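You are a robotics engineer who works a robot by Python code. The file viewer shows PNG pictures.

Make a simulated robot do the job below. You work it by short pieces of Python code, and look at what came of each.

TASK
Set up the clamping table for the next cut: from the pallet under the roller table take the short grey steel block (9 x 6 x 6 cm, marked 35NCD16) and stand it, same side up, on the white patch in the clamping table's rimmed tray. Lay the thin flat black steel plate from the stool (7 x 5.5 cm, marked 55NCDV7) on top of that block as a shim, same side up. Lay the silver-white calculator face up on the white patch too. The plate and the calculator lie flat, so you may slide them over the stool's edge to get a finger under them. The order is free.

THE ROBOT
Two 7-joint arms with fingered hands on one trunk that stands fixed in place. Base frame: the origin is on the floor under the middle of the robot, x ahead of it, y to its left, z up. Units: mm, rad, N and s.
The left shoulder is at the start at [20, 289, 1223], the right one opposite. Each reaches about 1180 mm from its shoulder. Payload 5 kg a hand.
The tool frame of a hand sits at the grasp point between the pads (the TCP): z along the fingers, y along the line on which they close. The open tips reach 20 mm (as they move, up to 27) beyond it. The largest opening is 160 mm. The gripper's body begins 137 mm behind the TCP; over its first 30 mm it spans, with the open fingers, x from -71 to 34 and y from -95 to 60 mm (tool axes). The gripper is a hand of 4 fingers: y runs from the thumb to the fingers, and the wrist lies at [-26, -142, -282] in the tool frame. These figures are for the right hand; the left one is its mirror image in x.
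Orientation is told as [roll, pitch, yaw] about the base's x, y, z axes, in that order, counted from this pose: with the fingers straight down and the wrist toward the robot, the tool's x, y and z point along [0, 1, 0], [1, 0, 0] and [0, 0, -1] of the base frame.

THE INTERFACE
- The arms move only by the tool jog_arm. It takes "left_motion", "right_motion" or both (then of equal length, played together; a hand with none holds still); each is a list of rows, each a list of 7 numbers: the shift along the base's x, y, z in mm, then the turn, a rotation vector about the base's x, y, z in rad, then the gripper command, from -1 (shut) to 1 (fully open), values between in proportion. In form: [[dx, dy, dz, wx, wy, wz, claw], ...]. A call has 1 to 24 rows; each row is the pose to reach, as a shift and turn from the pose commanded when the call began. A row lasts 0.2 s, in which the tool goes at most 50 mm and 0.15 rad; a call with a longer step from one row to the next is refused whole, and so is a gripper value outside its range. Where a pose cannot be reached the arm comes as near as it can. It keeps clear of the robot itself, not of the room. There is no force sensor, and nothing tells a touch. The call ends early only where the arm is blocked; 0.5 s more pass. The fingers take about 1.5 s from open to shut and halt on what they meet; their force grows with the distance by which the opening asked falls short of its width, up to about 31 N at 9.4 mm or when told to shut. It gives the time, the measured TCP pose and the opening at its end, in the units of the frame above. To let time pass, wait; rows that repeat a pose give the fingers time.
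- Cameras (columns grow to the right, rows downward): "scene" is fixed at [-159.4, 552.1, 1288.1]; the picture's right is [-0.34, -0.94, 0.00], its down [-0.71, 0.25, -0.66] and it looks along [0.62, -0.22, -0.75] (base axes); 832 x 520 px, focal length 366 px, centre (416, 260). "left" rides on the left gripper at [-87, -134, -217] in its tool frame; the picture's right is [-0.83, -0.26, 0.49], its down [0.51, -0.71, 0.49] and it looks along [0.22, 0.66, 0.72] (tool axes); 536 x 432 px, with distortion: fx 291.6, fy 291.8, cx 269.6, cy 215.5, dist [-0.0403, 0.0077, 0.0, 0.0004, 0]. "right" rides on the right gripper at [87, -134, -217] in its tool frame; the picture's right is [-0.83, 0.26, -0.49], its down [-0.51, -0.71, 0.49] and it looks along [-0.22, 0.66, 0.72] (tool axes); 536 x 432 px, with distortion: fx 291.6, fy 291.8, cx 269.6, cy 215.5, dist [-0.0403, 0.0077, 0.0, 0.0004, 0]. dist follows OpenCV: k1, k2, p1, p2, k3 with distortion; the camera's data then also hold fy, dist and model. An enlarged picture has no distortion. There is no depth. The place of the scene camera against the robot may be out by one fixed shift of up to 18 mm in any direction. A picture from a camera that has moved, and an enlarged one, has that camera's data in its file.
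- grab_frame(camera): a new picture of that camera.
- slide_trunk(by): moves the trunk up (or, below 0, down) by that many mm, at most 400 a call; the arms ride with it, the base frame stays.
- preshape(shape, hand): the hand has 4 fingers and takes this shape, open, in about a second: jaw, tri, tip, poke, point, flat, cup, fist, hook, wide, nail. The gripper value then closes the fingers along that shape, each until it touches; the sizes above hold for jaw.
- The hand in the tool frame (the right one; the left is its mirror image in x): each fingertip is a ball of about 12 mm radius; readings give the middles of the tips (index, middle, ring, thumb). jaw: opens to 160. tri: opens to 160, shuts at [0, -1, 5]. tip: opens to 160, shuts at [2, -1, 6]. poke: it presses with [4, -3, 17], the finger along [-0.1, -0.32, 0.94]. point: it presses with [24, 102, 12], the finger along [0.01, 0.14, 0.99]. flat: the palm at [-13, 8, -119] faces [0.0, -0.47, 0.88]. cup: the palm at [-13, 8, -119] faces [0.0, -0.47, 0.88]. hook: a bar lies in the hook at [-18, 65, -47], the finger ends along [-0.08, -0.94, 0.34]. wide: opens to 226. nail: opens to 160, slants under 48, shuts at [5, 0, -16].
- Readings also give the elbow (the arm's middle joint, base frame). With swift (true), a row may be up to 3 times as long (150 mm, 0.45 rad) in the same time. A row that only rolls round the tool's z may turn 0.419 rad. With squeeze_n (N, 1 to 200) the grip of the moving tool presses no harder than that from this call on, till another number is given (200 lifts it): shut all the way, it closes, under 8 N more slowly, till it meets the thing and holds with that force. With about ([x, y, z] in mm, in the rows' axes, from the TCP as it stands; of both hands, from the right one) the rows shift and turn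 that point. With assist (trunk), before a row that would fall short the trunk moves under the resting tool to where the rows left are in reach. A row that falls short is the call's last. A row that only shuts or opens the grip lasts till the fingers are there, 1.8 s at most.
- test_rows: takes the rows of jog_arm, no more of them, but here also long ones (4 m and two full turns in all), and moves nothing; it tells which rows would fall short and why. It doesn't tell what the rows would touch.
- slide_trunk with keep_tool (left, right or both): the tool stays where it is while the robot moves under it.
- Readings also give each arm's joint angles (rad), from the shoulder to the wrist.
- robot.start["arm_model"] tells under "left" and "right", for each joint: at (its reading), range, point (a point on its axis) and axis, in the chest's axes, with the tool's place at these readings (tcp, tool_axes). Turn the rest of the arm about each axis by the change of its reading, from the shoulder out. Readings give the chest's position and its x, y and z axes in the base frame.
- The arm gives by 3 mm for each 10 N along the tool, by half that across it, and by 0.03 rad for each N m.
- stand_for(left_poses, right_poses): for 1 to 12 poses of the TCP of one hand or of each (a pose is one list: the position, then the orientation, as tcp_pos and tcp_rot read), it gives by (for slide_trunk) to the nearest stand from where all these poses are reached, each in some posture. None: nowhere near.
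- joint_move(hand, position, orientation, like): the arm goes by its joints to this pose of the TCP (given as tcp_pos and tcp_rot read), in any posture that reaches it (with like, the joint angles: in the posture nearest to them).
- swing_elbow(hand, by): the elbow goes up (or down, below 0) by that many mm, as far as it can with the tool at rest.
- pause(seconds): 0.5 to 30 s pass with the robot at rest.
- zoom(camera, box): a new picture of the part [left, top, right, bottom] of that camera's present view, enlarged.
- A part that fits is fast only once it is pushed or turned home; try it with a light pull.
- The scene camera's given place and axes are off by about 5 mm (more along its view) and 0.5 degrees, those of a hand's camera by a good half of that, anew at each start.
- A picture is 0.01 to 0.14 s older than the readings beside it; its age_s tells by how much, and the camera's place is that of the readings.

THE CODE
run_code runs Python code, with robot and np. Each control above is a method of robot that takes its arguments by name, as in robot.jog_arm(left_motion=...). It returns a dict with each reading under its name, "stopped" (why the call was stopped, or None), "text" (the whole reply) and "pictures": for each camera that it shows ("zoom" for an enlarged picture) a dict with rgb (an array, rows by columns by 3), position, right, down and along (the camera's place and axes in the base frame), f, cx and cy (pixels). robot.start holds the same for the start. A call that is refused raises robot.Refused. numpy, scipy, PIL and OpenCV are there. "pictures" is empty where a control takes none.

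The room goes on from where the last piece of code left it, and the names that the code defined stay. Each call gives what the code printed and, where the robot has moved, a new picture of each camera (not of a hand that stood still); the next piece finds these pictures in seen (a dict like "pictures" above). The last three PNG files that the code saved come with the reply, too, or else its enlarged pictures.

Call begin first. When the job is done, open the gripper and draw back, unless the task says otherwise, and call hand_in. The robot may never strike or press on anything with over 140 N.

Request:
begin()

```text
The code runs in /workdir/runs/start0.
clock: 0.0
left_tcp_pos: [537.1, 532.4, 837.9]
left_tcp_rot: [0.0, 0.004, 0.002]
left_grip_width: 159.6
left_shape: jaw
left_fingertips: [[-10.8, 90.8, 5.0], [19.2, 92.2, 6.5], [48.5, 93.3, 0.0], [-0.1, -92.7, 2.9]]
left_joint angles: [2.396, 0.279, -0.552, 2.169, -0.935, 0.63, 0.457]
left_elbow: [329.1, 429.8, 1515.0]
right_tcp_pos: [508.0, 1.7, 852.8]
right_tcp_rot: [-0.001, 0.002, 0.0]
right_grip_width: 159.5
right_shape: jaw
right_fingertips: [[11.1, 91.5, 5.3], [-18.9, 91.1, 6.5], [-48.1, 93.0, -0.2], [-0.3, -93.5, 2.9]]
right_joint angles: [2.307, -0.093, 0.696, 2.244, 0.99, 0.857, -0.621]
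right_elbow: [366.2, -226.4, 1504.7]
trunk travel left (down, up): [-225.0, 465.0]
chest position: [7.8, 2.9, 1221.5]
chest axes: [[1.0, 0.0004, -0.0065], [-0.0004, 1.0, -0.003], [0.0065, 0.003, 1.0]]
at 0 s; pictures: scene, right, left
```

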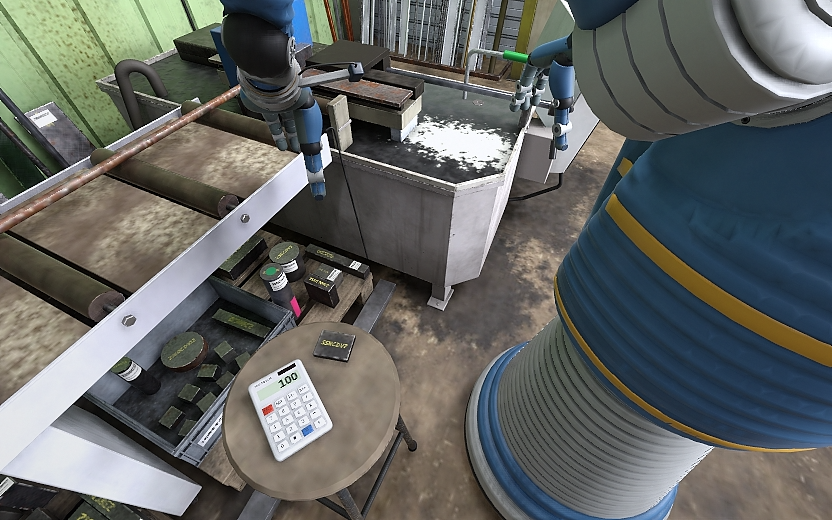

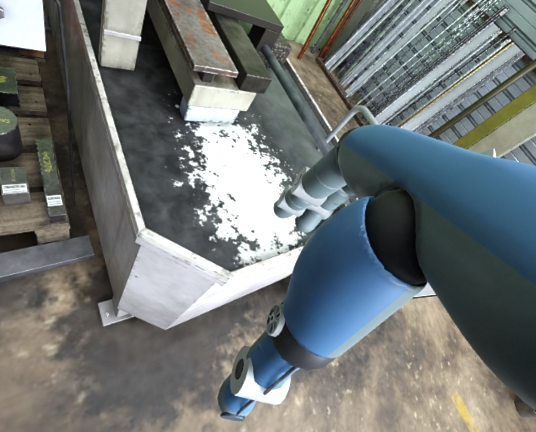

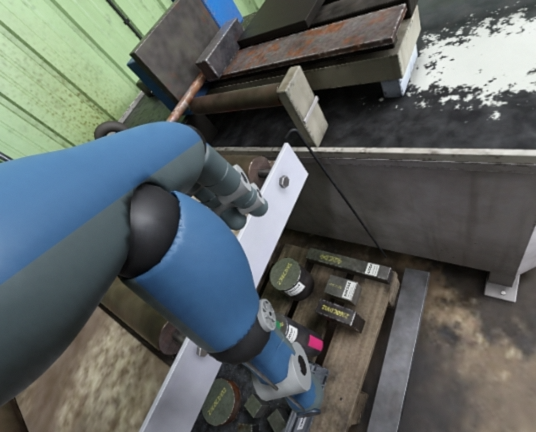

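```python
import json
print(robot.start.keys())
print(robot.start['arm_model'])
for k,p in robot.start['pictures'].items():
    print(k,{a:(b if a!='rgb' else b.shape) for a,b in p.items()})
z1=robot.zoom(camera='scene',box=[250,220,400,330])
z2=robot.zoom(camera='scene',box=[210,300,420,510])
z3=robot.zoom(camera='left',box=[260,230,420,360])
print(z1['pictures']['zoom'].keys())
```

```text
dict_keys(['stopped', 'text', 'clock', 'left_tcp_pos', 'left_tcp_rot', 'left_grip_width', 'left_shape', 'left_fingertips', 'left_joint angles', 'left_elbow', 'right_tcp_pos', 'right_tcp_rot', 'right_grip_width', 'right_shape', 'right_fingertips', 'right_joint angles', 'right_elbow', 'trunk travel left (down, up)', 'chest position', 'chest axes', 'pictures', 'arm_model'])
{'left': {'at': [2.39669, 0.27855, -0.55152, 2.16892, -0.93515, 0.62919, 0.45658], 'range': [[-1.15192, 2.96706], [-0.40143, 2.56563], [-2.56563, 2.56563], [0.03491, 2.51327], [-2.86234, 2.86234], [-2.00713, 2.00713], [-3.00197, 3.00197]], 'point': [[12.1, 204.6, 1.6], [12.1, 285.5, 1.9], [98.9, 322.1, 97.4], [319.9, 425.0, 296.7], [358.9, 477.6, 176.9], [380.2, 551.8, -93.0], [413.9, 552.1, -136.5]], 'axis': [[0.0, -1.0, -0.003], [-0.7396, -0.002, 0.6731], [-0.6472, -0.2728, -0.7119], [-0.5451, 0.8184, 0.182], [-0.076, -0.2644, 0.9614], [-0.3482, -0.8964, -0.2741], [-0.6113, -0.0045, 0.7914]], 'slides': [False, False, False, False, False, False, False], 'tcp': [526.1, 526.9, -373.4], 'tool_axes': [[-0.0007, 1.0, 0.0051], [0.9999, 0.0007, 0.012], [0.012, 0.0051, -0.9999]]}, 'right': {'at': [2.30802, -0.09163, 0.69551, 2.24519, 0.98978, 0.85626, -0.62116], 'range': [[-1.15192, 2.96706], [-0.40143, 2.56563], [-2.56563, 2.56563], [0.03491, 2.51327], [-2.86234, 2.86234], [-2.00713, 2.00713], [-3.00197, 3.00197]], 'point':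 [[12.1, -211.9, 0.4], [12.1, -292.7, 0.1], [110.4, -280.7, 90.6], [356.3, -230.4, 280.9], [375.2, -155.5, 168.2], [351.2, -30.9, -82.2], [384.8, -30.7, -125.7]], 'axis': [[0.0, -1.0, -0.003], [0.677, 0.0022, -0.736], [0.7329, 0.0896, 0.6744], [-0.4856, 0.7632, 0.4263], [-0.0855, 0.4439, -0.892], [-0.4606, -0.8115, -0.3596], [0.6114, 0.0037, -0.7913]], 'slides': [False, False, False, False, False, False, False], 'tcp': [497.0, -3.2, -362.2], 'tool_axes': [[0.0002, 1.0, 0.0048], [0.9999, -0.0002, 0.012], [0.012, 0.0048, -0.9999]]}}
scene {'position': array([-159.4,  552.1, 1288.1]), 'right': array([-0.3379, -0.9412,  0.    ]), 'down': array([-0.7073,  0.2539, -0.6597]), 'along': array([ 0.6209, -0.2229, -0.7515]), 'f': 365.7, 'cx': 416.0, 'cy': 260.0, 'age_s': 0.076, 'rgb': (520, 832, 3)}
right {'position': array([ 374. ,   88.9, 1069.3]), 'right': array([ 0.2583, -0.8335,  0.4886]), 'down': array([-0.7083, -0.5072, -0.4909]), 'along': array([ 0.6569, -0.2193, -0.7213]), 'f': 291.6, 'cx': 269.6, 'cy': 215.5, 'fy': 291.8, 'dist': array([-0.0403,  0.0077,  0.    ,  0.0004,  0.    ]), 'model': 'radial', 'age_s': 0.099, 'rgb': (432, 536, 3)}
left {'position': array([ 404.2,  443.9, 1055.6]), 'right': array([-0.2575, -0.8351, -0.4861]), 'down': array([-0.7107,  0.5045, -0.4904]), 'along': array([ 0.6547,  0.2193, -0.7234]), 'f': 291.6, 'cx': 269.6, 'cy': 215.5, 'fy': 291.8, 'dist': array([-0.0403,  0.0077,  0.    ,  0.0004,  0.    ]), 'model': 'radial', 'age_s': 0.087, 'rgb': (432, 536, 3)}
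dict_keys(['position', 'right', 'down', 'along', 'f', 'cx', 'cy', 'age_s', 'rgb'])
at 0 s; pictures: 002_zoom.png, 003_zoom.png, 004_zoom.png
```

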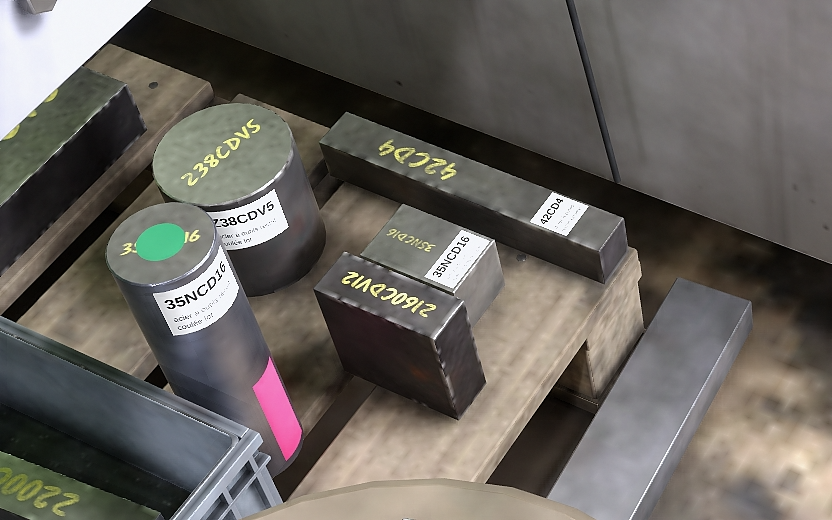

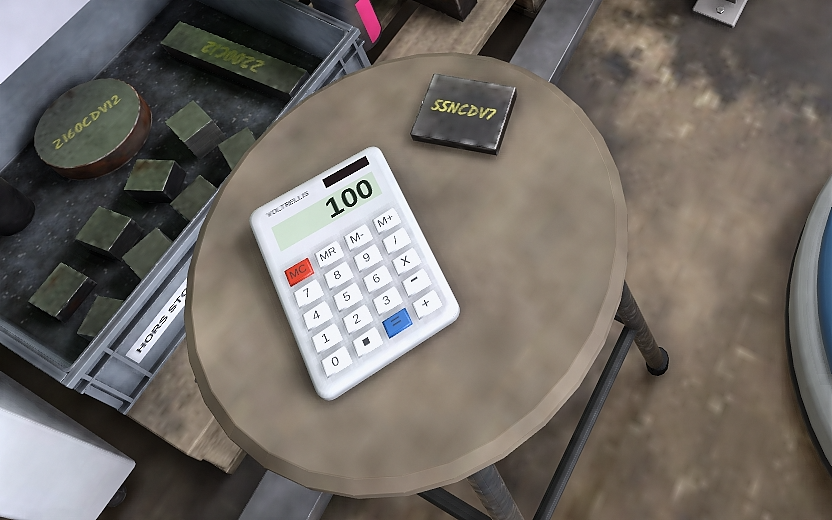

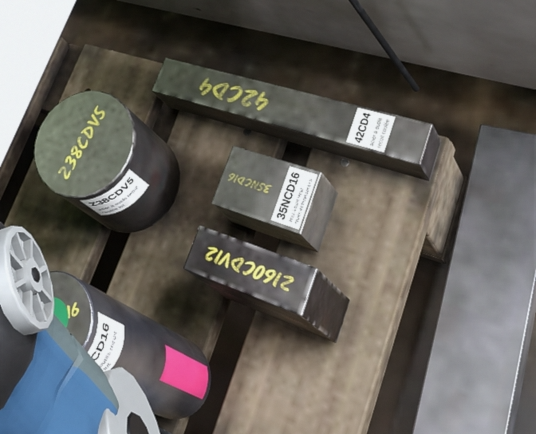

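```python
import cv2
from PIL import Image, ImageDraw
from scipy.spatial.transform import Rotation as Rot
np.set_printoptions(precision=1,suppress=True,linewidth=150)
def ray(p,u,v):
    if 'dist' in p and p.get('dist') is not None:
        K=np.array([[p['f'],0,p['cx']],[0,p.get('fy',p['f']),p['cy']],[0,0,1.]])
        x,y=cv2.undistortPoints(np.array([[[u,v]]],float),K,np.array(p['dist'],float))[0,0]
    else:
        x,y=(u-p['cx'])/p['f'],(v-p['cy'])/p['f']
    d=np.array(p['right'])*x+np.array(p['down'])*y+np.array(p['along'])
    return np.array(p['position'],float),d/np.linalg.norm(d)
def onz(p,u,v,z):
    o,d=ray(p,u,v); return o+d*(z-o[2])/d[2]
def tri(*obs):
    A=np.zeros((3,3));b=np.zeros(3);rs=[]
    for p,u,v in obs:
        o,d=ray(p,u,v);M=np.eye(3)-np.outer(d,d);A+=M;b+=M@o;rs.append((o,M))
    X=np.linalg.solve(A,b)
    return X,[round(float(np.linalg.norm(M@(X-o))),1) for o,M in rs]
def proj(p,X):
    X=np.array(X,float)-np.array(p['position'])
    x,y,z=X@np.array(p['right']),X@np.array(p['down']),X@np.array(p['along'])
    x/=z;y/=z
    if 'dist' in p and p.get('dist') is not None:
        k1,k2,p1,p2,k3=p['dist'];r2=x*x+y*y;c=1+k1*r2+k2*r2*r2+k3*r2**3
        x,y=x*c+2*p1*x*y+p2*(r2+2*x*x),y*c+p1*(r2+2*y*y)+2*p2*x*y
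    return np.array([p['f']*x+p['cx'],p.get('fy',p['f'])*y+p['cy']])
S0=robot.start['pictures']
Z1=z1['pictures']['zoom'];Z2=z2['pictures']['zoom'];Z3=z3['pictures']['zoom']
for a,b in [((401,204),(234,147)),((495,240),(322,173)),((454,293),(301,234))]:
    print(tri((Z1,*a),(Z3,*b)))
print('Z160',tri((Z1,344,252),(Z3,199,226)),tri((Z1,314,288),(Z3,184,268)),tri((Z1,464,300),(Z3,316,267)),tri((Z1,459,420),(Z3,335,342)))
print('42',tri((Z1,348,112),(Z3,165,58)),tri((Z1,319,144),(Z3,152,91)),tri((Z1,624,219),(Z3,433,124)),tri((Z1,602,251),(Z3,421,164)),tri((Z1,604,284),(Z3,429,179)))
z4=robot.zoom(camera='scene',box=[380,70,560,210])
z5=robot.zoom(camera='right',box=[100,80,340,300])
z6=robot.zoom(camera='left',box=[376,0,536,170])
```

```text
(array([805.8, 577.2, 243.8]), [5.1, 5.1])
(array([746.1, 516. , 242.6]), [3.5, 3.5])
(array([708.9, 556.5, 237.4]), [3.7, 3.7])
Z160 (array([736.6, 625.9, 283.3]), [3.9, 3.9]) (array([710.3, 652.1, 282.4]), [4.0, 4.0]) (array([664.1, 551. , 281.1]), [3.2, 3.2]) (array([635.7, 578.1, 177.7]), [3.0, 3.0])
42 (array([930.8, 602.6, 235.7]), [3.8, 3.8]) (array([909.7, 631. , 227.5]), [4.6, 4.6]) (array([746.4, 413.9, 227.6]), [2.7, 2.7]) (array([720.3, 439.3, 227.5]), [2.2, 2.2]) (array([722.2, 440.9, 183.7]), [3.2, 3.2])
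at 0 s; pictures: 005_zoom.png, 006_zoom.png, 007_zoom.png
```

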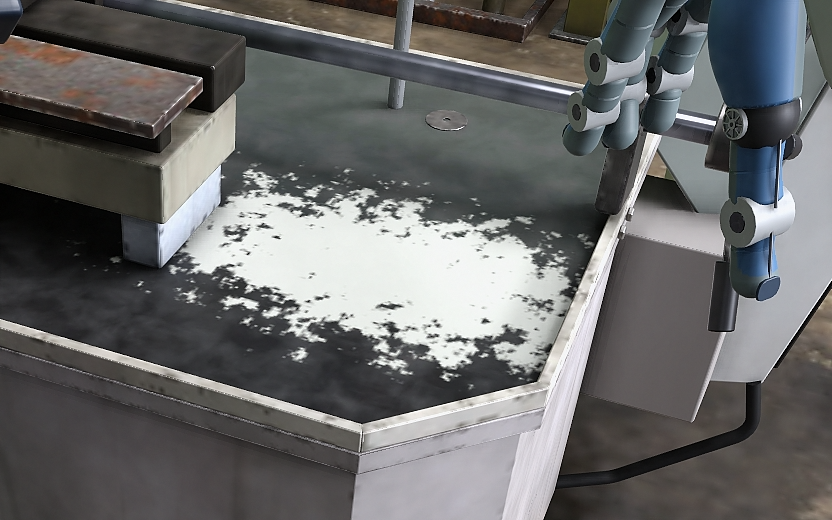

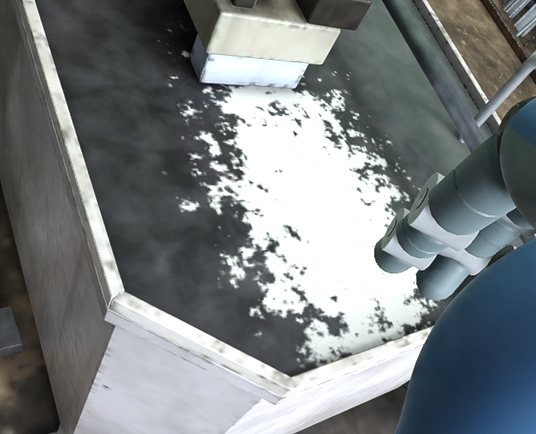

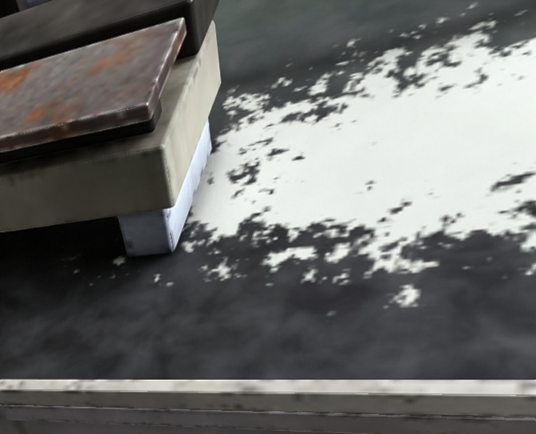

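```python
Z4=z4['pictures']['zoom'];Z5=z5['pictures']['zoom'];Z6=z6['pictures']['zoom']
print('foot',tri((Z4,160,267),(Z5,200,82),(Z6,173,252)), tri((Z5,200,82),(Z6,173,252)))
print('spot',tri((Z4,298,354),(Z5,187,206),(Z6,406,296)), tri((Z5,187,206),(Z6,406,296)))
print('rim corner',tri((Z4,362,424),(Z5,124,292)), tri((Z4,538,381),(Z5,291,377)))
print('vise',tri((Z4,162,167),(Z5,220,12),(Z6,163,150)))
print('roller corner',tri((S0['scene'],327,135),(S0['left'],287,143)),tri((S0['scene'],332,161),(S0['left'],307,174)))
def topdown(p,z,x0,x1,y0,y1,s=1.0,name=None,grid=50):
    # up = +x, right = -y
    H=int((x1-x0)*s);W=int((y1-y0)*s)
    xs=x1-(np.arange(H)+.5)/s; ys=y1-(np.arange(W)+.5)/s
    X,Y=np.meshgrid(xs,ys,indexing='ij')
    P=np.stack([X,Y,np.full_like(X,z)],-1)-np.array(p['position'])
    zz=P@np.array(p['along']);x=P@np.array(p['right'])/zz;y=P@np.array(p['down'])/zz
    if p.get('dist') is not None:
        k1,k2,p1,p2,k3=p['dist'];r2=x*x+y*y;c=1+k1*r2+k2*r2*r2
        x,y=x*c+2*p1*x*y+p2*(r2+2*x*x),y*c+p1*(r2+2*y*y)+2*p2*x*y
    u=p['f']*x+p['cx'];v=p.get('fy',p['f'])*y+p['cy'];u[zz<=0]=-10
    im=cv2.remap(np.ascontiguousarray(p['rgb']).astype(np.uint8),u.astype(np.float32),v.astype(np.float32),cv2.INTER_CUBIC)
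    im=Image.fromarray(im);d=ImageDraw.Draw(im,'RGBA')
    if grid:
        for gx in np.arange(np.ceil(x0/grid)*grid,x1,grid):
            r=(x1-gx)*s;d.line([(0,r),(W,r)],fill=(0,255,255,70));d.text((2,r),str(int(gx)),fill=(255,255,0,255))
        for gy in np.arange(np.ceil(y0/grid)*grid,y1,grid):
            c=(y1-gy)*s;d.line([(c,0),(c,H)],fill=(0,255,255,70));d.text((c+2,2),str(int(gy)),fill=(255,255,0,255))
    if name: im.save(name)
    return im
```

```text
foot (array([905.1, 218.5, 613.6]), [9.5, 4.5, 5.9]) (array([907.2, 216.3, 605.9]), [1.6, 1.6])
spot (array([739. , 149.5, 613.9]), [7.8, 5.3, 3.5]) (array([740.7, 146.1, 606.2]), [0.1, 0.1])
rim corner (array([616.6, 146.6, 630.1]), [5.5, 5.5]) (array([617.5,  -9.2, 634.1]), [5.2, 5.2])
vise (array([889.3, 219.5, 717.4]), [8.5, 2.8, 6.3])
roller corner (array([802.3, 467.6, 750.6]), [3.0, 3.0]) (array([791.8, 468.4, 673.9]), [3.4, 3.4])
at 0 s; pictures: none, as the robot has not moved
```

```python
topdown(S0['right'],606,500,1100,-250,350,1.4,'a.png')
topdown(S0['left'],238,400,1000,300,900,1.4,'b.png')
topdown(S0['scene'],750,-200,1100,200,1300,0.7,'c.png',100)
```

```text
at 0 s; pictures: a.png, b.png, c.png
```

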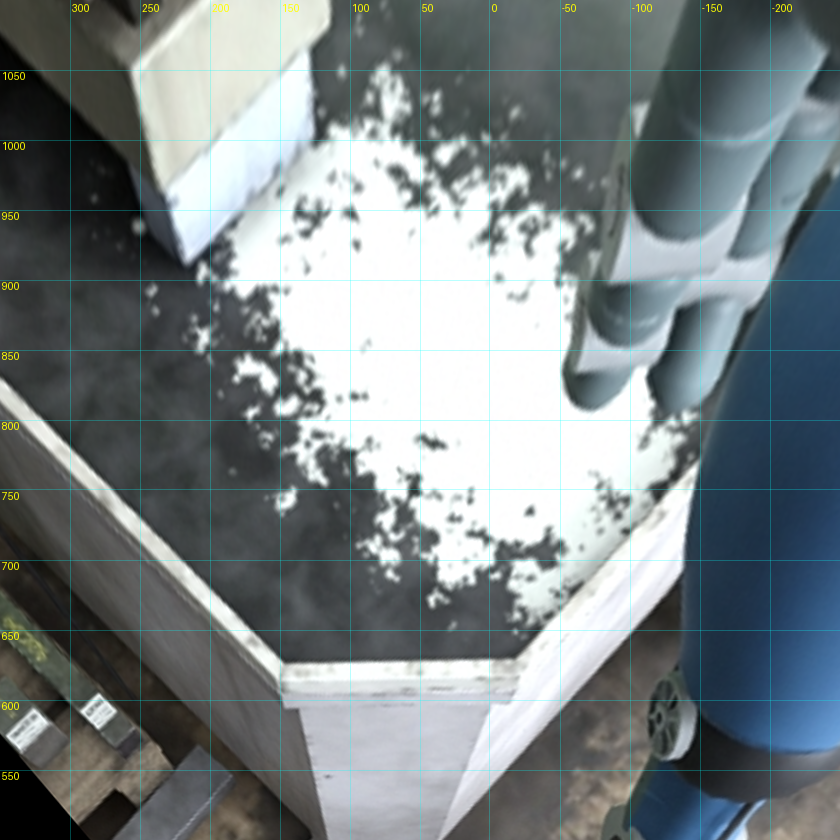

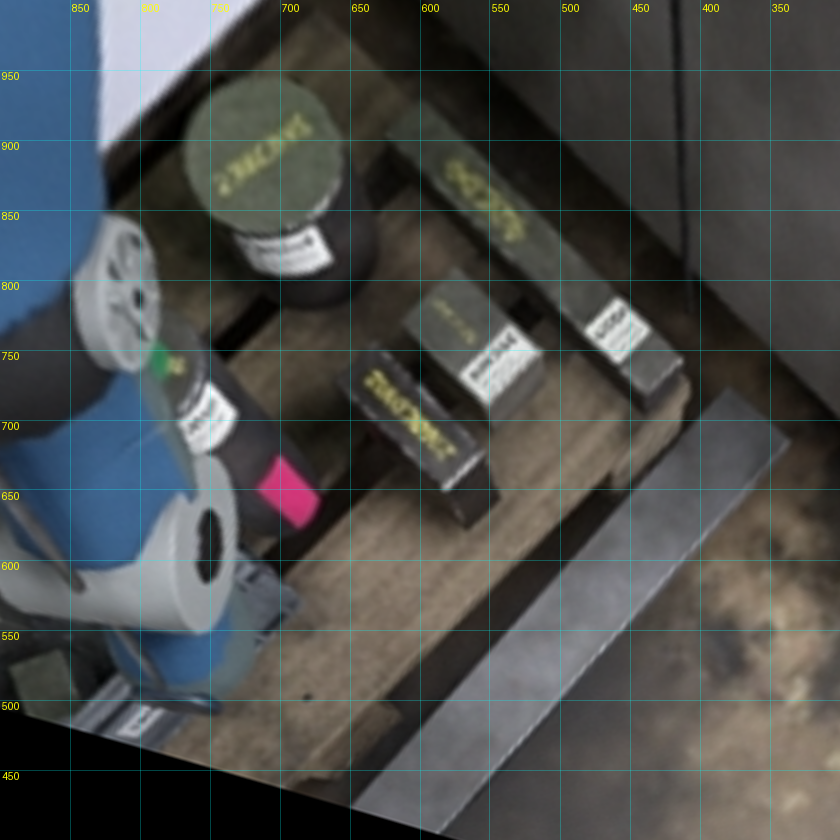

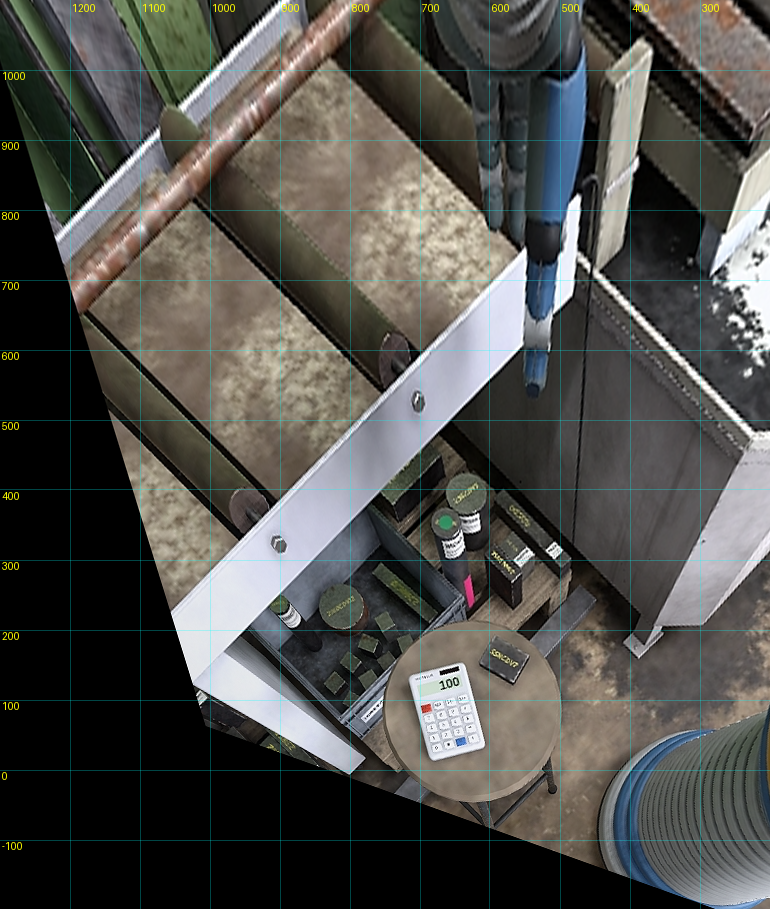

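```python
R0=np.array([[0,1,0],[1,0,0],[0,0,-1.]]).T
def rpy2R(r): return Rot.from_euler('xyz',r).as_matrix()@R0
def R2rpy(R): return Rot.from_matrix(R@R0.T).as_euler('xyz')
last=robot.start
cmd={h:[np.array(last[h+'_tcp_pos'],float),rpy2R(last[h+'_tcp_rot']),1.0] for h in('left','right')}
def sync(h,r=None):
    r=r or last
    cmd[h][0]=np.array(r[h+'_tcp_pos'],float);cmd[h][1]=rpy2R(r[h+'_tcp_rot'])
def show(r,h='left'):
    print('t',r.get('clock'),'stop',r.get('stopped'),'|',h,np.array(r[h+'_tcp_pos']),np.round(r[h+'_tcp_rot'],3).tolist(),'w',r[h+'_grip_width'],'elbow',np.array(r[h+'_elbow']),'chest z',r['chest position'][2])
def mkrows(h,pos=None,R=None,g=None,step=30,astep=0.1,hold=0):
    p0,Ra,g0=cmd[h]
    pos=p0 if pos is None else np.array(pos,float); R=Ra if R is None else R; g=g0 if g is None else g
    d=pos-p0;w=Rot.from_matrix(R@Ra.T).as_rotvec()
    n=int(max(1,np.ceil(np.linalg.norm(d)/step),np.ceil(np.linalg.norm(w)/astep)))
    return d,w,g,n,pos,R
def move(h,pos=None,R=None,g=None,step=30,astep=0.1,hold=0,quiet=False,**kw):
    global last
    d,w,g,n,pos,R=mkrows(h,pos,R,g,step,astep)
    p0,Ra,_=cmd[h];p0=p0.copy();Ra=Ra.copy()
    fr=[(i+1)/n for i in range(n)]+[1.0]*hold
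    f0=0
    while fr:
        ch,fr=fr[:24],fr[24:]
        rows=[[*(d*(f-f0)),*(w*(f-f0)),g] for f in ch]
        rows=[[float(x) for x in r] for r in rows]
        last=robot.jog_arm(**{h+'_motion':rows},**kw)
        f0=ch[-1]
        cmd[h]=[p0+d*f0,Rot.from_rotvec(w*f0).as_matrix()@Ra,g]
        if last['stopped']:
            print('STOPPED',last['text']);sync(h);return last
    if not quiet: show(last,h)
    return last
def test(h,pos=None,R=None):
    d,w,g,n,pos,R=mkrows(h,pos,R,None,50,0.15)
    n=min(n,24)
    rows=[[float(x) for x in [*(d*(i+1)/n),*(w*(i+1)/n),g]] for i in range(n)]
    r=robot.test_rows(**{h+'_motion':rows});print(r['text']);return r
def trunk(by,keep=None):
    global last
    z0=last['chest position'][2]
    last=robot.slide_trunk(by=by,**({'keep_tool':keep} if keep else {}))
    for h in('left','right'): sync(h)
    show(last,'left');show(last,'right');return last
print('green handle',tri((S0['scene'],467,98),(S0['right'],326,141)))
test('right',[420,-300,1050])
r=move('right',[450,-80,1000],step=40)
r=move('right',[420,-300,1080],step=40)
print(r['text'])
```

```text
green handle (array([1153.5, -134.3,  619.2]), [9.7, 9.7])
right hand would fall short: row 4, 5, 6, 7, 8 (row 4: joint 4 at its end (1 is at the shoulder); short by 22.0 mm and 0.0 rad; the last pose is in reach with the trunk moved by -100.0 mm; with assist the robot looks for a place from which the rows are in reach)
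right fingertips at the last pose, as now bent (base frame): [[510.0, -290.0, 1046.0], [511.0, -320.0, 1045.0], [512.0, -349.0, 1051.0], [326.0, -301.0, 1048.0]]
t 2.5 stop None | right [ 450.6  -80.7 1001.6] [-0.001, 0.002, 0.0] w 159.6 elbow [ 216.2 -334.2 1623.2] chest z 1222.5
t 3.4 stop None | right [ 447.1 -100.9 1009.4] [0.001, 0.002, 0.002] w 159.6 elbow [ 200.6 -358.8 1629.4] chest z 1222.5
clock: 3.4
left_tcp_pos: [537.4, 532.5, 837.5]
left_tcp_rot: [-0.002, 0.005, 0.002]
left_grip_width: 159.6
left_shape: jaw
left_fingertips: [[-10.8, 90.8, 5.0], [19.2, 92.2, 6.5], [48.5, 93.3, 0.0], [-0.1, -92.7, 2.9]]
left_joint angles: [2.396, 0.284, -0.55, 2.162, -0.942, 0.623, 0.463]
left_elbow: [329.7, 432.9, 1516.9]
right_tcp_pos: [447.1, -100.9, 1009.4]
right_tcp_rot: [0.001, 0.002, 0.002]
right_grip_width: 159.6
right_shape: jaw
right_fingertips: [[11.1, 91.5, 5.3], [-18.9, 91.1, 6.5], [-48.1, 93.0, -0.2], [-0.3, -93.5, 2.9]]
right_joint angles: [2.78, 0.202, 0.677, 2.524, 1.279, 0.693, -0.942]
right_elbow: [200.6, -358.8, 1629.4]
right hand out of reach, approached as far as the arm can: row 1 (row 1: joint 4 at its end (1 is at the shoulder); short by 17.0 mm and 0.0 rad)
right joints allow a turn about the tool's z of: [5.585, 0.0]
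trunk travel left (down, up): [-225.0, 465.0]
chest position: [6.8, 1.6, 1222.5]
chest axes: [[1.0, 0.0, -0.0058], [-0.0001, 1.0, -0.0021], [0.0058, 0.0021, 1.0]]
at 3 s; pictures: scene, right
```

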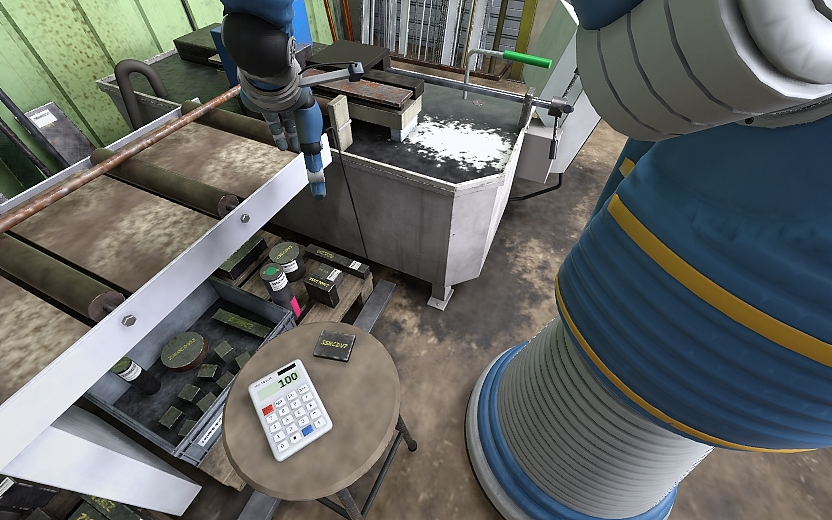

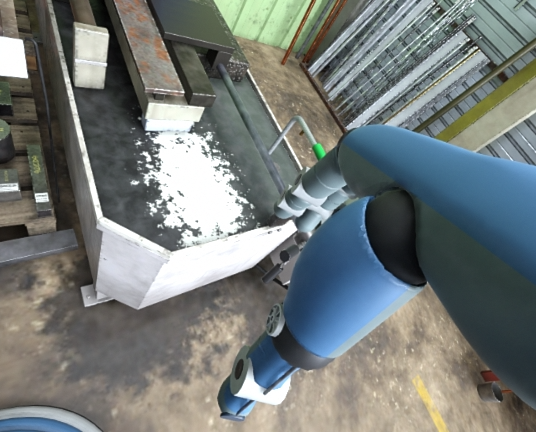

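```python
def move(h,pos=None,R=None,g=None,step=30,astep=0.1,hold=0,quiet=False,**kw):
    global last
    d,w,g,n,pos,R=mkrows(h,pos,R,g,step,astep)
    p0,Ra,_=cmd[h];p0=p0.copy();Ra=Ra.copy()
    fr=[(i+1)/n for i in range(n)]+[1.0]*hold
    f0=0
    while fr:
        ch,fr=fr[:24],fr[24:]
        rows=[[float(x) for x in [*(d*(f-f0)),*(w*(f-f0)),g]] for f in ch]
        last=robot.jog_arm(**{h+'_motion':rows},**kw)
        f0=ch[-1]
        cmd[h]=[p0+d*f0,Rot.from_rotvec(w*f0).as_matrix()@Ra,g]
        if last['stopped'] or 'out of reach' in last['text'] or 'short by' in last['text']:
            print('PROBLEM',last['text']);sync(h);raise RuntimeError('move problem')
    if not quiet: show(last,h)
    return last
sync('right')
RP1=seen['right']
test('right',[520,-300,1000])
def Ryaw(a,pitch=0,roll=0): return Rot.from_euler('xyz',[roll,pitch,a]).as_matrix()@R0
test('left',[330,560,900],Ryaw(0.3,0.5))
test('left',[300,560,860],Ryaw(0.0,0.6))
test('left',[300,640,860],Ryaw(0.8,0.3))
print(robot.stand_for(left_poses=[[757,561,210,0,0,0.775]])['text'])
print(robot.stand_for(left_poses=[[757,561,210,0,-0.3,0.775]])['text'])
```

```text
every row is in reach
right fingertips at the last pose, as now bent (base frame): [[612.0, -291.0, 994.0], [613.0, -321.0, 993.0], [614.0, -350.0, 999.0], [428.0, -301.0, 997.0]]
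every row is in reach
left fingertips at the last pose, as now bent (base frame): [[406.0, 571.0, 855.0], [398.0, 600.0, 853.0], [393.0, 629.0, 858.0], [249.0, 534.0, 944.0]]
every row is in reach
left fingertips at the last pose, as now bent (base frame): [[371.0, 547.0, 807.0], [372.0, 577.0, 806.0], [376.0, 606.0, 810.0], [220.0, 559.0, 912.0]]
every row is in reach
left fingertips at the last pose, as now bent (base frame): [[366.0, 692.0, 831.0], [345.0, 714.0, 830.0], [327.0, 736.0, 835.0], [236.0, 574.0, 886.0]]
by: None
by: None
at 3 s; pictures: scene
```

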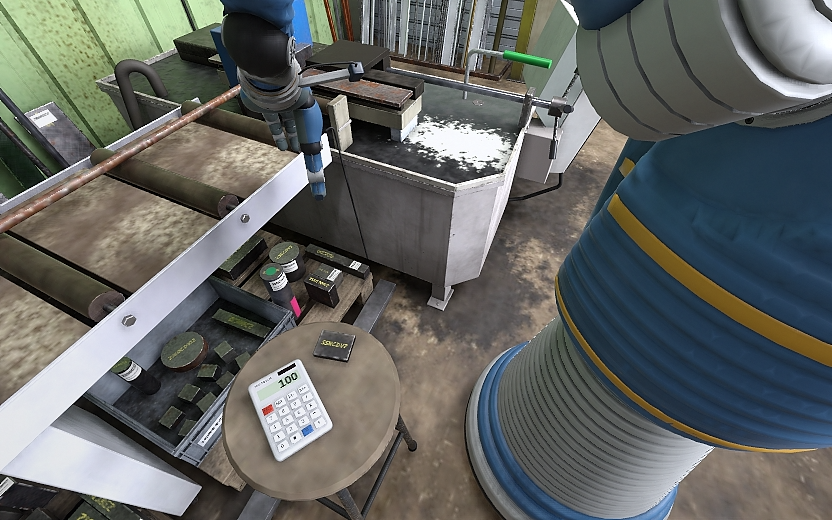

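```python
from scipy.optimize import least_squares
AM=robot.start['arm_model']
def fk(h,q,chest=(7,2,1222),full=False):
    m=AM[h];R=np.eye(3);t=np.zeros(3);pts=[]
    for i in range(7):
        p=np.array(m['point'][i]);a=np.array(m['axis'][i]);a=a/np.linalg.norm(a)
        pts.append(R@p+t+chest)
        Ri=Rot.from_rotvec(a*(q[i]-m['at'][i])).as_matrix()
        t=R@(p-Ri@p)+t;R=R@Ri
    P=R@np.array(m['tcp'])+t+chest;T=R@np.array(m['tool_axes']).T
    return (P,T,np.array(pts)) if full else (P,T)
def ik(h,P,T,chest,q0=None,n=12,seed=0):
    rg=np.array(AM[h]['range']);rs=np.random.RandomState(seed);out=[]
    for k in range(n):
        qq=np.array(q0) if (q0 is not None and k==0) else rs.uniform(rg[:,0],rg[:,1])
        qq=np.clip(qq,rg[:,0]+1e-3,rg[:,1]-1e-3);qi=qq.copy()
        def f(q):
            p,t=fk(h,q,chest);return np.r_[p-P,300*Rot.from_matrix(t@T.T).as_rotvec(),0.2*(q-qi)]
        s=least_squares(f,qq,bounds=(rg[:,0],rg[:,1]),max_nfev=60)
        out.append((np.linalg.norm(s.fun[:6]),s.x))
    return sorted(out,key=lambda a:a[0])
print(fk('right',last['right_joint angles'])[0],last['right_tcp_pos'])
for yaw,pit in[(0.775,0),(0.775,-0.3),(0.4,-0.3)]:
    o=ik('left',np.array([757,561,210]),Ryaw(yaw,pit),(7,2,997),n=4)
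    for e,q in o[:3]: print(yaw,pit,round(e,1),np.round(q,2).tolist(),fk('left',q,(7,2,997),True)[2][3])
for z in (210,240,280,350):
  for yaw,pit in[(0.775,0),(0.775,-0.3),(0.775,-0.5),(0.4,-0.3),(-0.8,0)]:
    print(z,yaw,pit,robot.stand_for(left_poses=[[757,561,z,0,pit,yaw]])['text'])
```

```text
[ 442.7 -103.7 1016.1] [447.1, -100.9, 1009.4]
0.775 0 0.0 [1.1, 0.55, 0.93, 0.78, 0.84, 0.57, -1.24] [365.  496.4 804.2]
0.775 0 0.0 [1.01, -0.12, -1.22, 0.78, -1.3, 0.26, 3.0] [392.6 268.6 751.3]
0.775 0 96.6 [0.82, 0.36, 0.95, 0.03, 2.86, 0.21, 3.0] [322.  420.  695.8]
0.775 -0.3 0.0 [1.04, 0.52, 0.92, 0.88, 0.31, 0.85, -0.73] [355.5 486.7 779. ]
0.775 -0.3 0.0 [0.53, 0.53, 2.19, 0.89, 2.86, -0.86, 1.78] [242.2 489.3 666.2]
0.775 -0.3 0.0 [0.79, -0.25, -1.53, 0.89, 0.29, 0.03, 1.77] [335.4 209.9 690.4]
0.4 -0.3 0.0 [1.07, 0.61, 0.79, 0.94, -0.14, 0.63, -0.52] [342.3 524.9 797.9]
0.4 -0.3 0.0 [0.4, -0.03, -2.41, 0.94, 0.15, 0.35, 2.6] [221.  297.7 598.5]
0.4 -0.3 0.0 [0.73, 0.72, 1.6, 0.94, 2.86, -0.56, 2.08] [261.8 556.7 734.7]
210 0.775 0 by: None
210 0.775 -0.3 by: None
210 0.775 -0.5 by: None
210 0.4 -0.3 by: -200.0
210 -0.8 0 by: None
240 0.775 0 by: -200.0
240 0.775 -0.3 by: -200.0
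240 0.775 -0.5 by: -200.0
240 0.4 -0.3 by: -200.0
240 -0.8 0 by: None
280 0.775 0 by: -200.0
280 0.775 -0.3 by: -200.0
280 0.775 -0.5 by: -200.0
280 0.4 -0.3 by: -200.0
280 -0.8 0 by: None
350 0.775 0 by: -200.0
350 0.775 -0.3 by: -200.0
350 0.775 -0.5 by: -200.0
350 0.4 -0.3 by: -200.0
350 -0.8 0 by: None
at 3 s; pictures: scene
```

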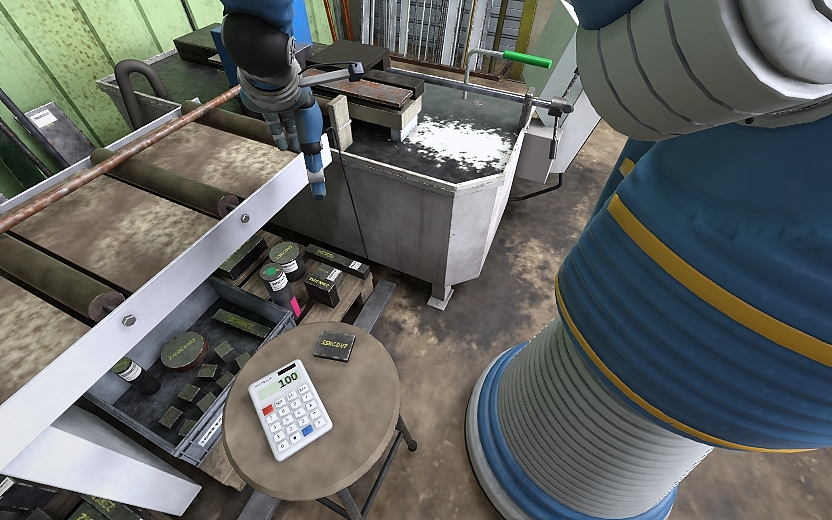

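```python
move('right',[520,-300,1000],step=40)
move('left',[420,540,880],Ryaw(0.0,0.25),step=35)
move('left',[260,590,850],Ryaw(0.0,0.6),step=35)
```

```text
t 5.9 stop None | right [ 519.9 -302.3  999.7] [-0.004, 0.004, 0.001] w 159.6 elbow [ 155.6 -511.7 1588.5] chest z 1223.0
t 8.3 stop None | left [416.9 537.7 881.3] [0.001, 0.247, -0.001] w 159.7 elbow [ 244.3  449.3 1575.4] chest z 1221.5
t 10.0 stop None | left [259.1 588.2 851.7] [-0.005, 0.591, -0.006] w 159.7 elbow [ 314.5  420.6 1533.8] chest z 1221.4
at 10 s; pictures: scene, right, left
```

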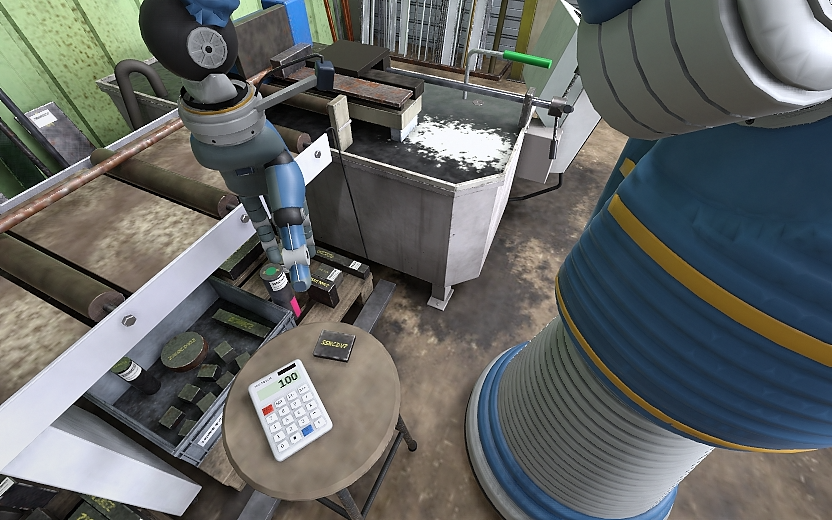

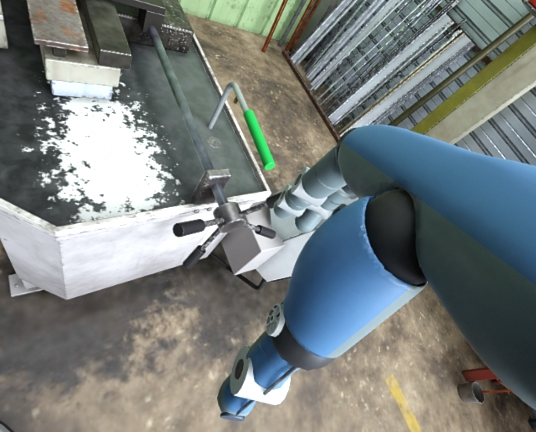

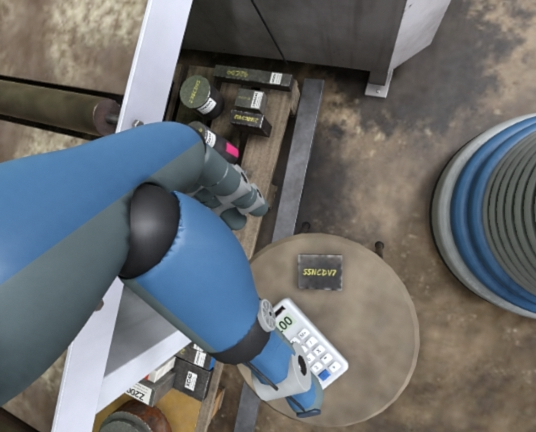

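```python
LP1=seen['left'];RP2=seen['right']
def zoom(cam,box):
    return robot.zoom(camera=cam,box=[int(b) for b in box])['pictures']['zoom']
Z7=zoom('left',[276,236,366,308])
Z8=zoom('scene',[295,320,375,370])
Z9=zoom('scene',[210,350,380,470])
```

```text
at 10 s; pictures: 044_zoom.png, 045_zoom.png, 046_zoom.png
```

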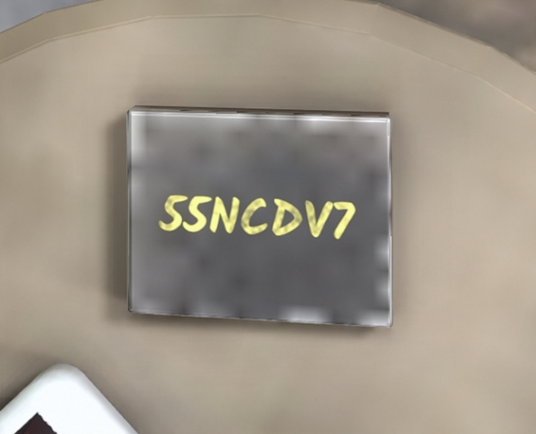

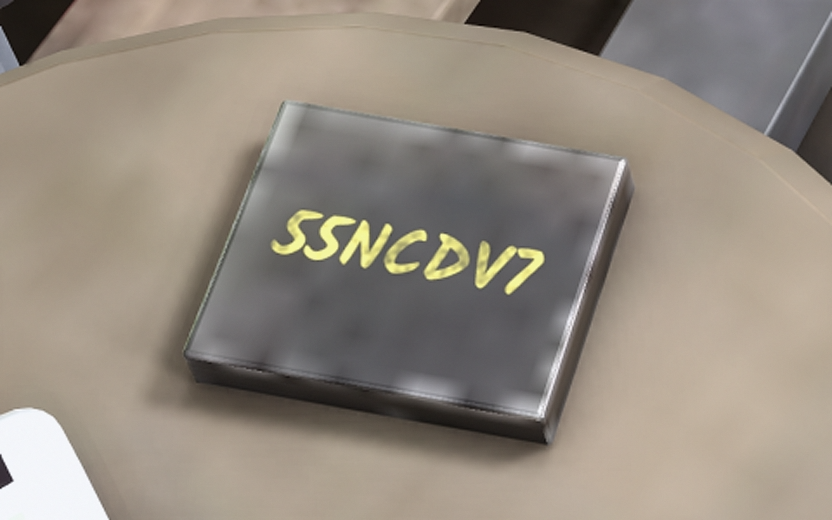

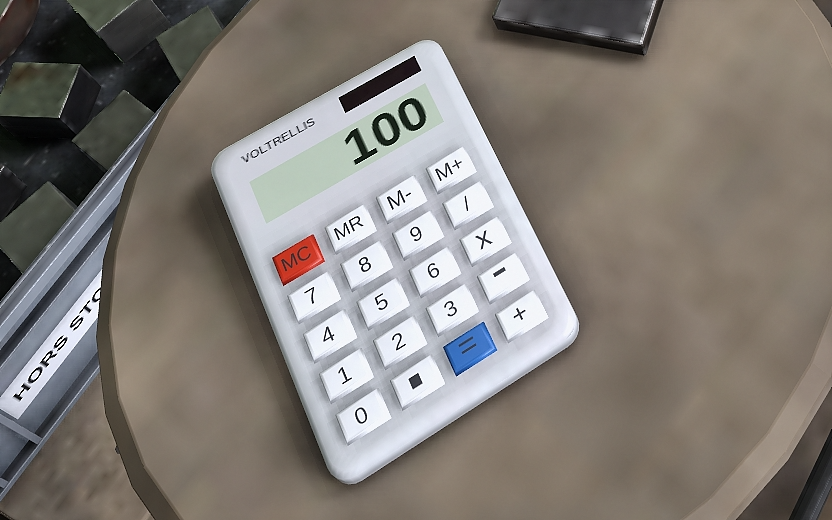

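```python
c7=[(129,110),(391,117),(391,326),(128,312)];c8=[(283,101),(627,159),(543,420),(185,355)]
PC=[]
for a,b in zip(c7,c8):
    X,e=tri((Z7,*a),(Z8,*b));PC.append(X);print(X,e)
PC=np.array(PC);print([np.linalg.norm(PC[i]-PC[(i+1)%4]).round(1) for i in range(4)],PC.mean(0))
zt=PC[:,2].mean()
for z in (zt-10,zt,zt+10):
  for P,c in((Z7,c7),(Z8,c8)):
    Q=np.array([onz(P,*a,z) for a in c]);print(round(z),[np.linalg.norm(Q[i]-Q[(i+1)%4]).round(1) for i in range(4)],Q.mean(0))
X=onz(Z8,543,420,zt)
for t in (6,8,10,12): print(t,proj(Z8,X-[0,0,t]))
topdown(S0['scene'],zt,-40,340,450,830,2.2,'a.png')
topdown(LP1,zt,-40,340,450,830,2.2,'b.png')
```

```text
[261.  598.4 642.7] [3.0, 3.0]
[226.2 538.7 643.4] [3.0, 3.0]
[179.3 566.1 642.8] [2.6, 2.6]
[214.  625.6 642.8] [2.2, 2.2]
[np.float64(69.1), np.float64(54.3), np.float64(68.9), np.float64(54.4)] [220.1 582.2 642.9]
633 [np.float64(70.4), np.float64(55.5), np.float64(70.6), np.float64(55.8)] [218.6 581.1 632.9]
633 [np.float64(70.1), np.float64(55.2), np.float64(69.8), np.float64(54.9)] [226.7 585.3 632.9]
643 [np.float64(68.9), np.float64(54.4), np.float64(69.1), np.float64(54.6)] [219.7 579.4 642.9]
643 [np.float64(69.1), np.float64(54.3), np.float64(68.7), np.float64(54.1)] [220.8 584.8 642.9]
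653 [np.float64(67.4), np.float64(53.2), np.float64(67.6), np.float64(53.4)] [220.8 577.8 652.9]
653 [np.float64(68.0), np.float64(53.5), np.float64(67.7), np.float64(53.2)] [214.9 584.3 652.9]
6 [547.6 434.9]
8 [549.1 439.8]
10 [550.6 444.7]
12 [552.1 449.5]
at 10 s; pictures: a.png, b.png
```

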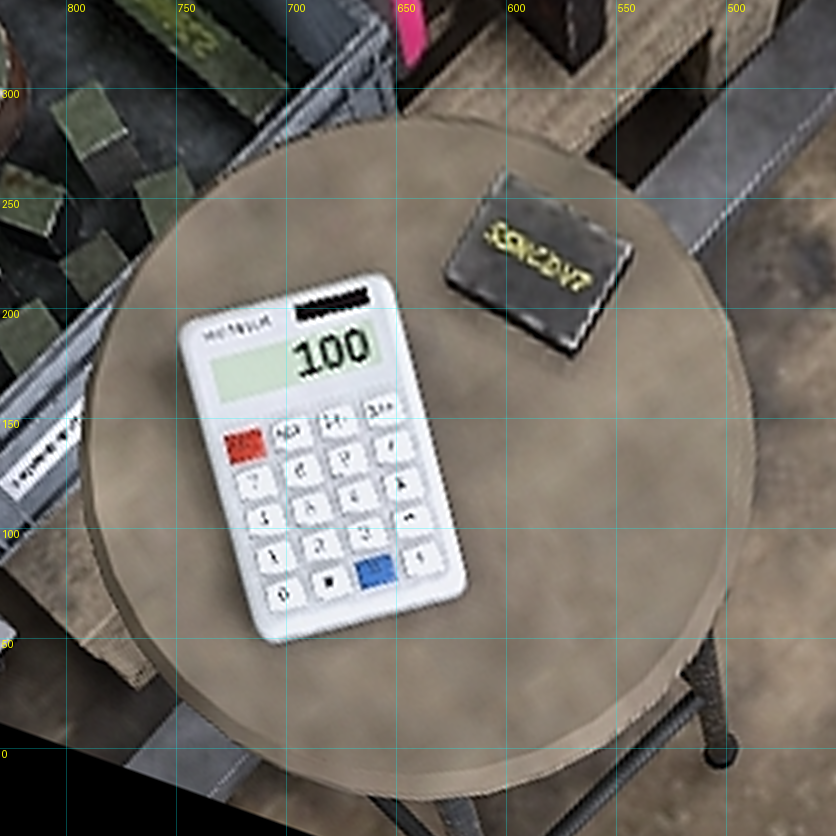

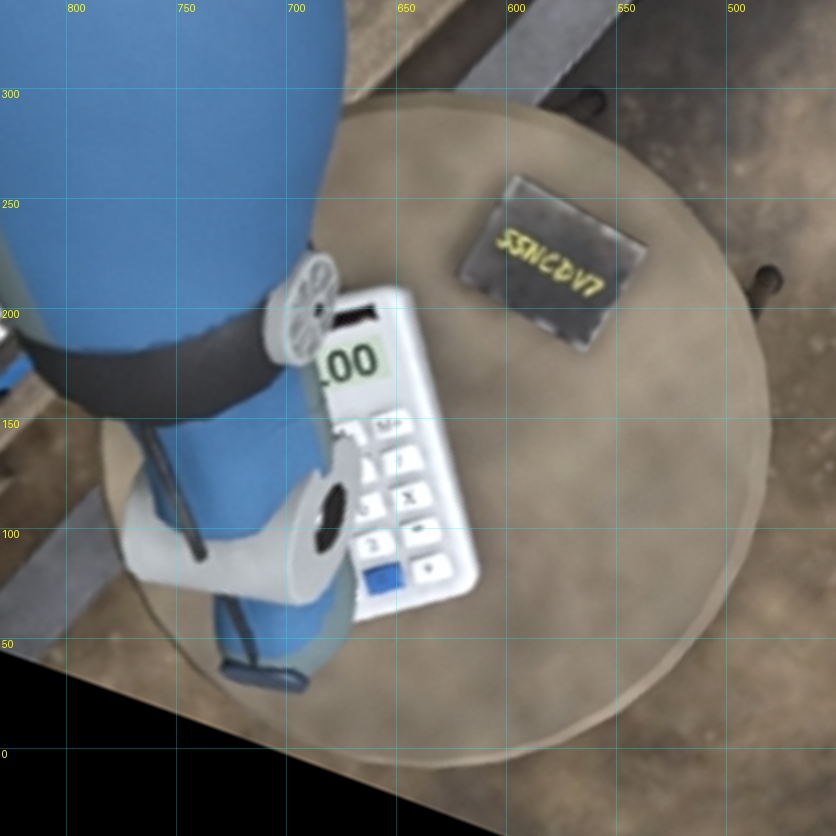

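```python
U=np.array([np.cos(0.775),np.sin(0.775),0]);V=np.array([-U[1],U[0],0])
def uv(u,v,z): return U*u+V*v+np.array([0,0,z])
def touv(p): p=np.array(p);return np.array([p@U,p@V,p[2]])
test('left',uv(640,-70,830),Ryaw(0.775))
move('left',uv(640,-70,830),Ryaw(0.775),step=35)
r=trunk(-225)
print(r['text'])
```

```text
every row is in reach
left fingertips at the last pose, as now bent (base frame): [[578.0, 452.0, 828.0], [558.0, 474.0, 827.0], [538.0, 496.0, 833.0], [439.0, 331.0, 829.0]]
t 13.4 stop None | left [505.9 396.7 831.4] [0.005, 0.0, 0.771] w 159.7 elbow [ 347.3  129.6 1483.3] chest z 1223.0
t 16.5 stop None | left [505.2 397.2 606.2] [0.005, -0.002, 0.771] w 159.7 elbow [ 347.   129.5 1260.1] chest z 997.0
t 16.5 stop None | right [ 519.  -301.9  776.7] [-0.002, 0.004, 0.001] w 159.6 elbow [ 155.  -511.9 1362.3] chest z 997.0
clock: 16.5
left_tcp_pos: [505.2, 397.2, 606.2]
left_tcp_rot: [0.005, -0.002, 0.771]
left_grip_width: 159.7
left_shape: jaw
left_fingertips: [[-10.8, 90.8, 5.0], [19.2, 92.2, 6.5], [48.5, 93.3, 0.0], [-0.1, -92.7, 2.9]]
left_joint angles: [2.323, -0.391, -0.29, 2.402, 0.093, 0.454, 0.862]
left_elbow: [347.0, 129.5, 1260.1]
right_tcp_pos: [519.0, -301.9, 776.7]
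right_tcp_rot: [-0.002, 0.004, 0.001]
right_grip_width: 159.6
right_shape: jaw
right_fingertips: [[11.1, 91.5, 5.3], [-18.9, 91.1, 6.5], [-48.1, 93.0, -0.2], [-0.3, -93.5, 2.9]]
right_joint angles: [2.875, 0.532, 0.138, 2.447, 1.063, 0.497, -1.361]
right_elbow: [155.0, -511.9, 1362.3]
trunk travel left (down, up): [0.0, 690.0]
chest position: [4.5, -1.7, 997.0]
chest axes: [[1.0, 0.0, -0.0055], [0.0, 1.0, 0.0012], [0.0055, -0.0012, 1.0]]
at 17 s; pictures: scene, right, left
```

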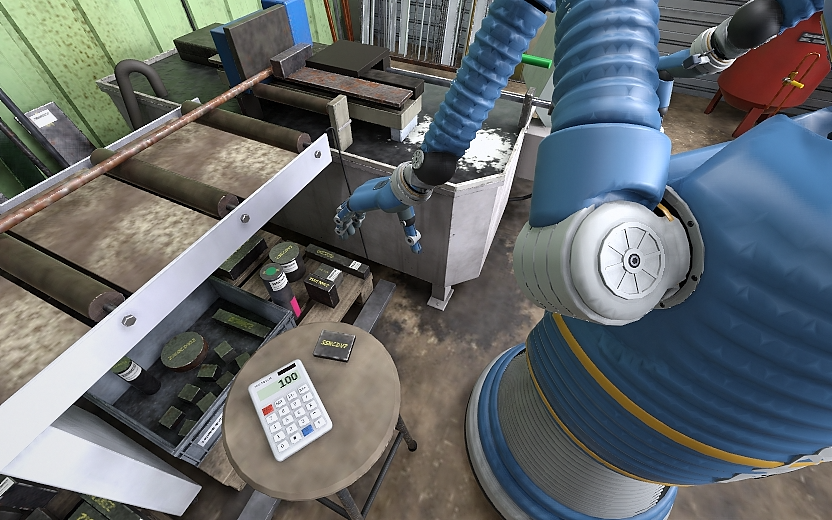

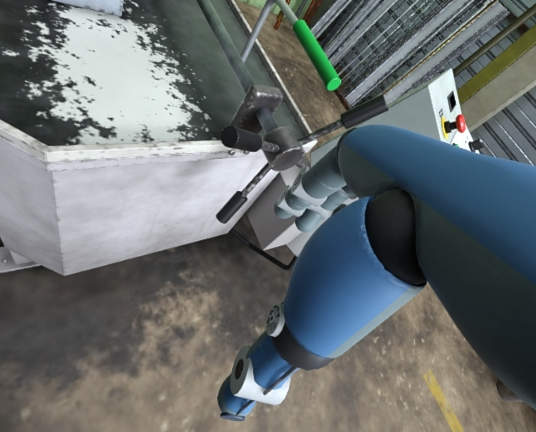

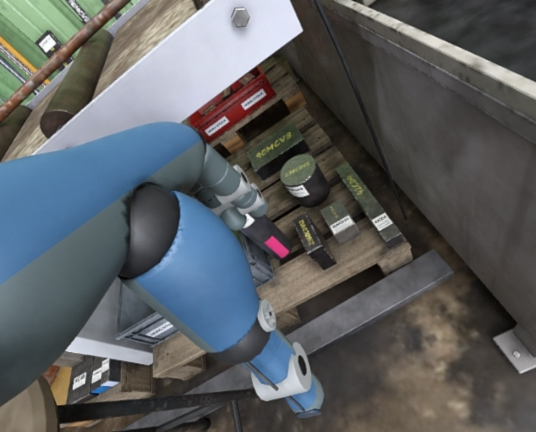

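```python
LP2=seen['left']
Z10=zoom('left',[270,150,410,280])
test('left',uv(740,-110,450),Ryaw(0.775))
move('left',uv(740,-110,450),Ryaw(0.775),step=30)
print(last['left_joint angles'])
Z11=zoom('left',[250,100,430,260])
```

```text
every row is in reach
left fingertips at the last pose, as now bent (base frame): [[680.0, 494.0, 445.0], [659.0, 516.0, 444.0], [640.0, 537.0, 450.0], [541.0, 373.0, 446.0]]
t 18.7 stop None | left [606.  438.3 453. ] [-0.001, 0.001, 0.779] w 159.7 elbow [ 445.3  223.7 1128.6] chest z 998.1
[1.943, -0.168, -0.291, 1.974, 0.353, 0.471, 0.55]
at 19 s; pictures: scene, left, 051_zoom.png, 054_zoom.png
```

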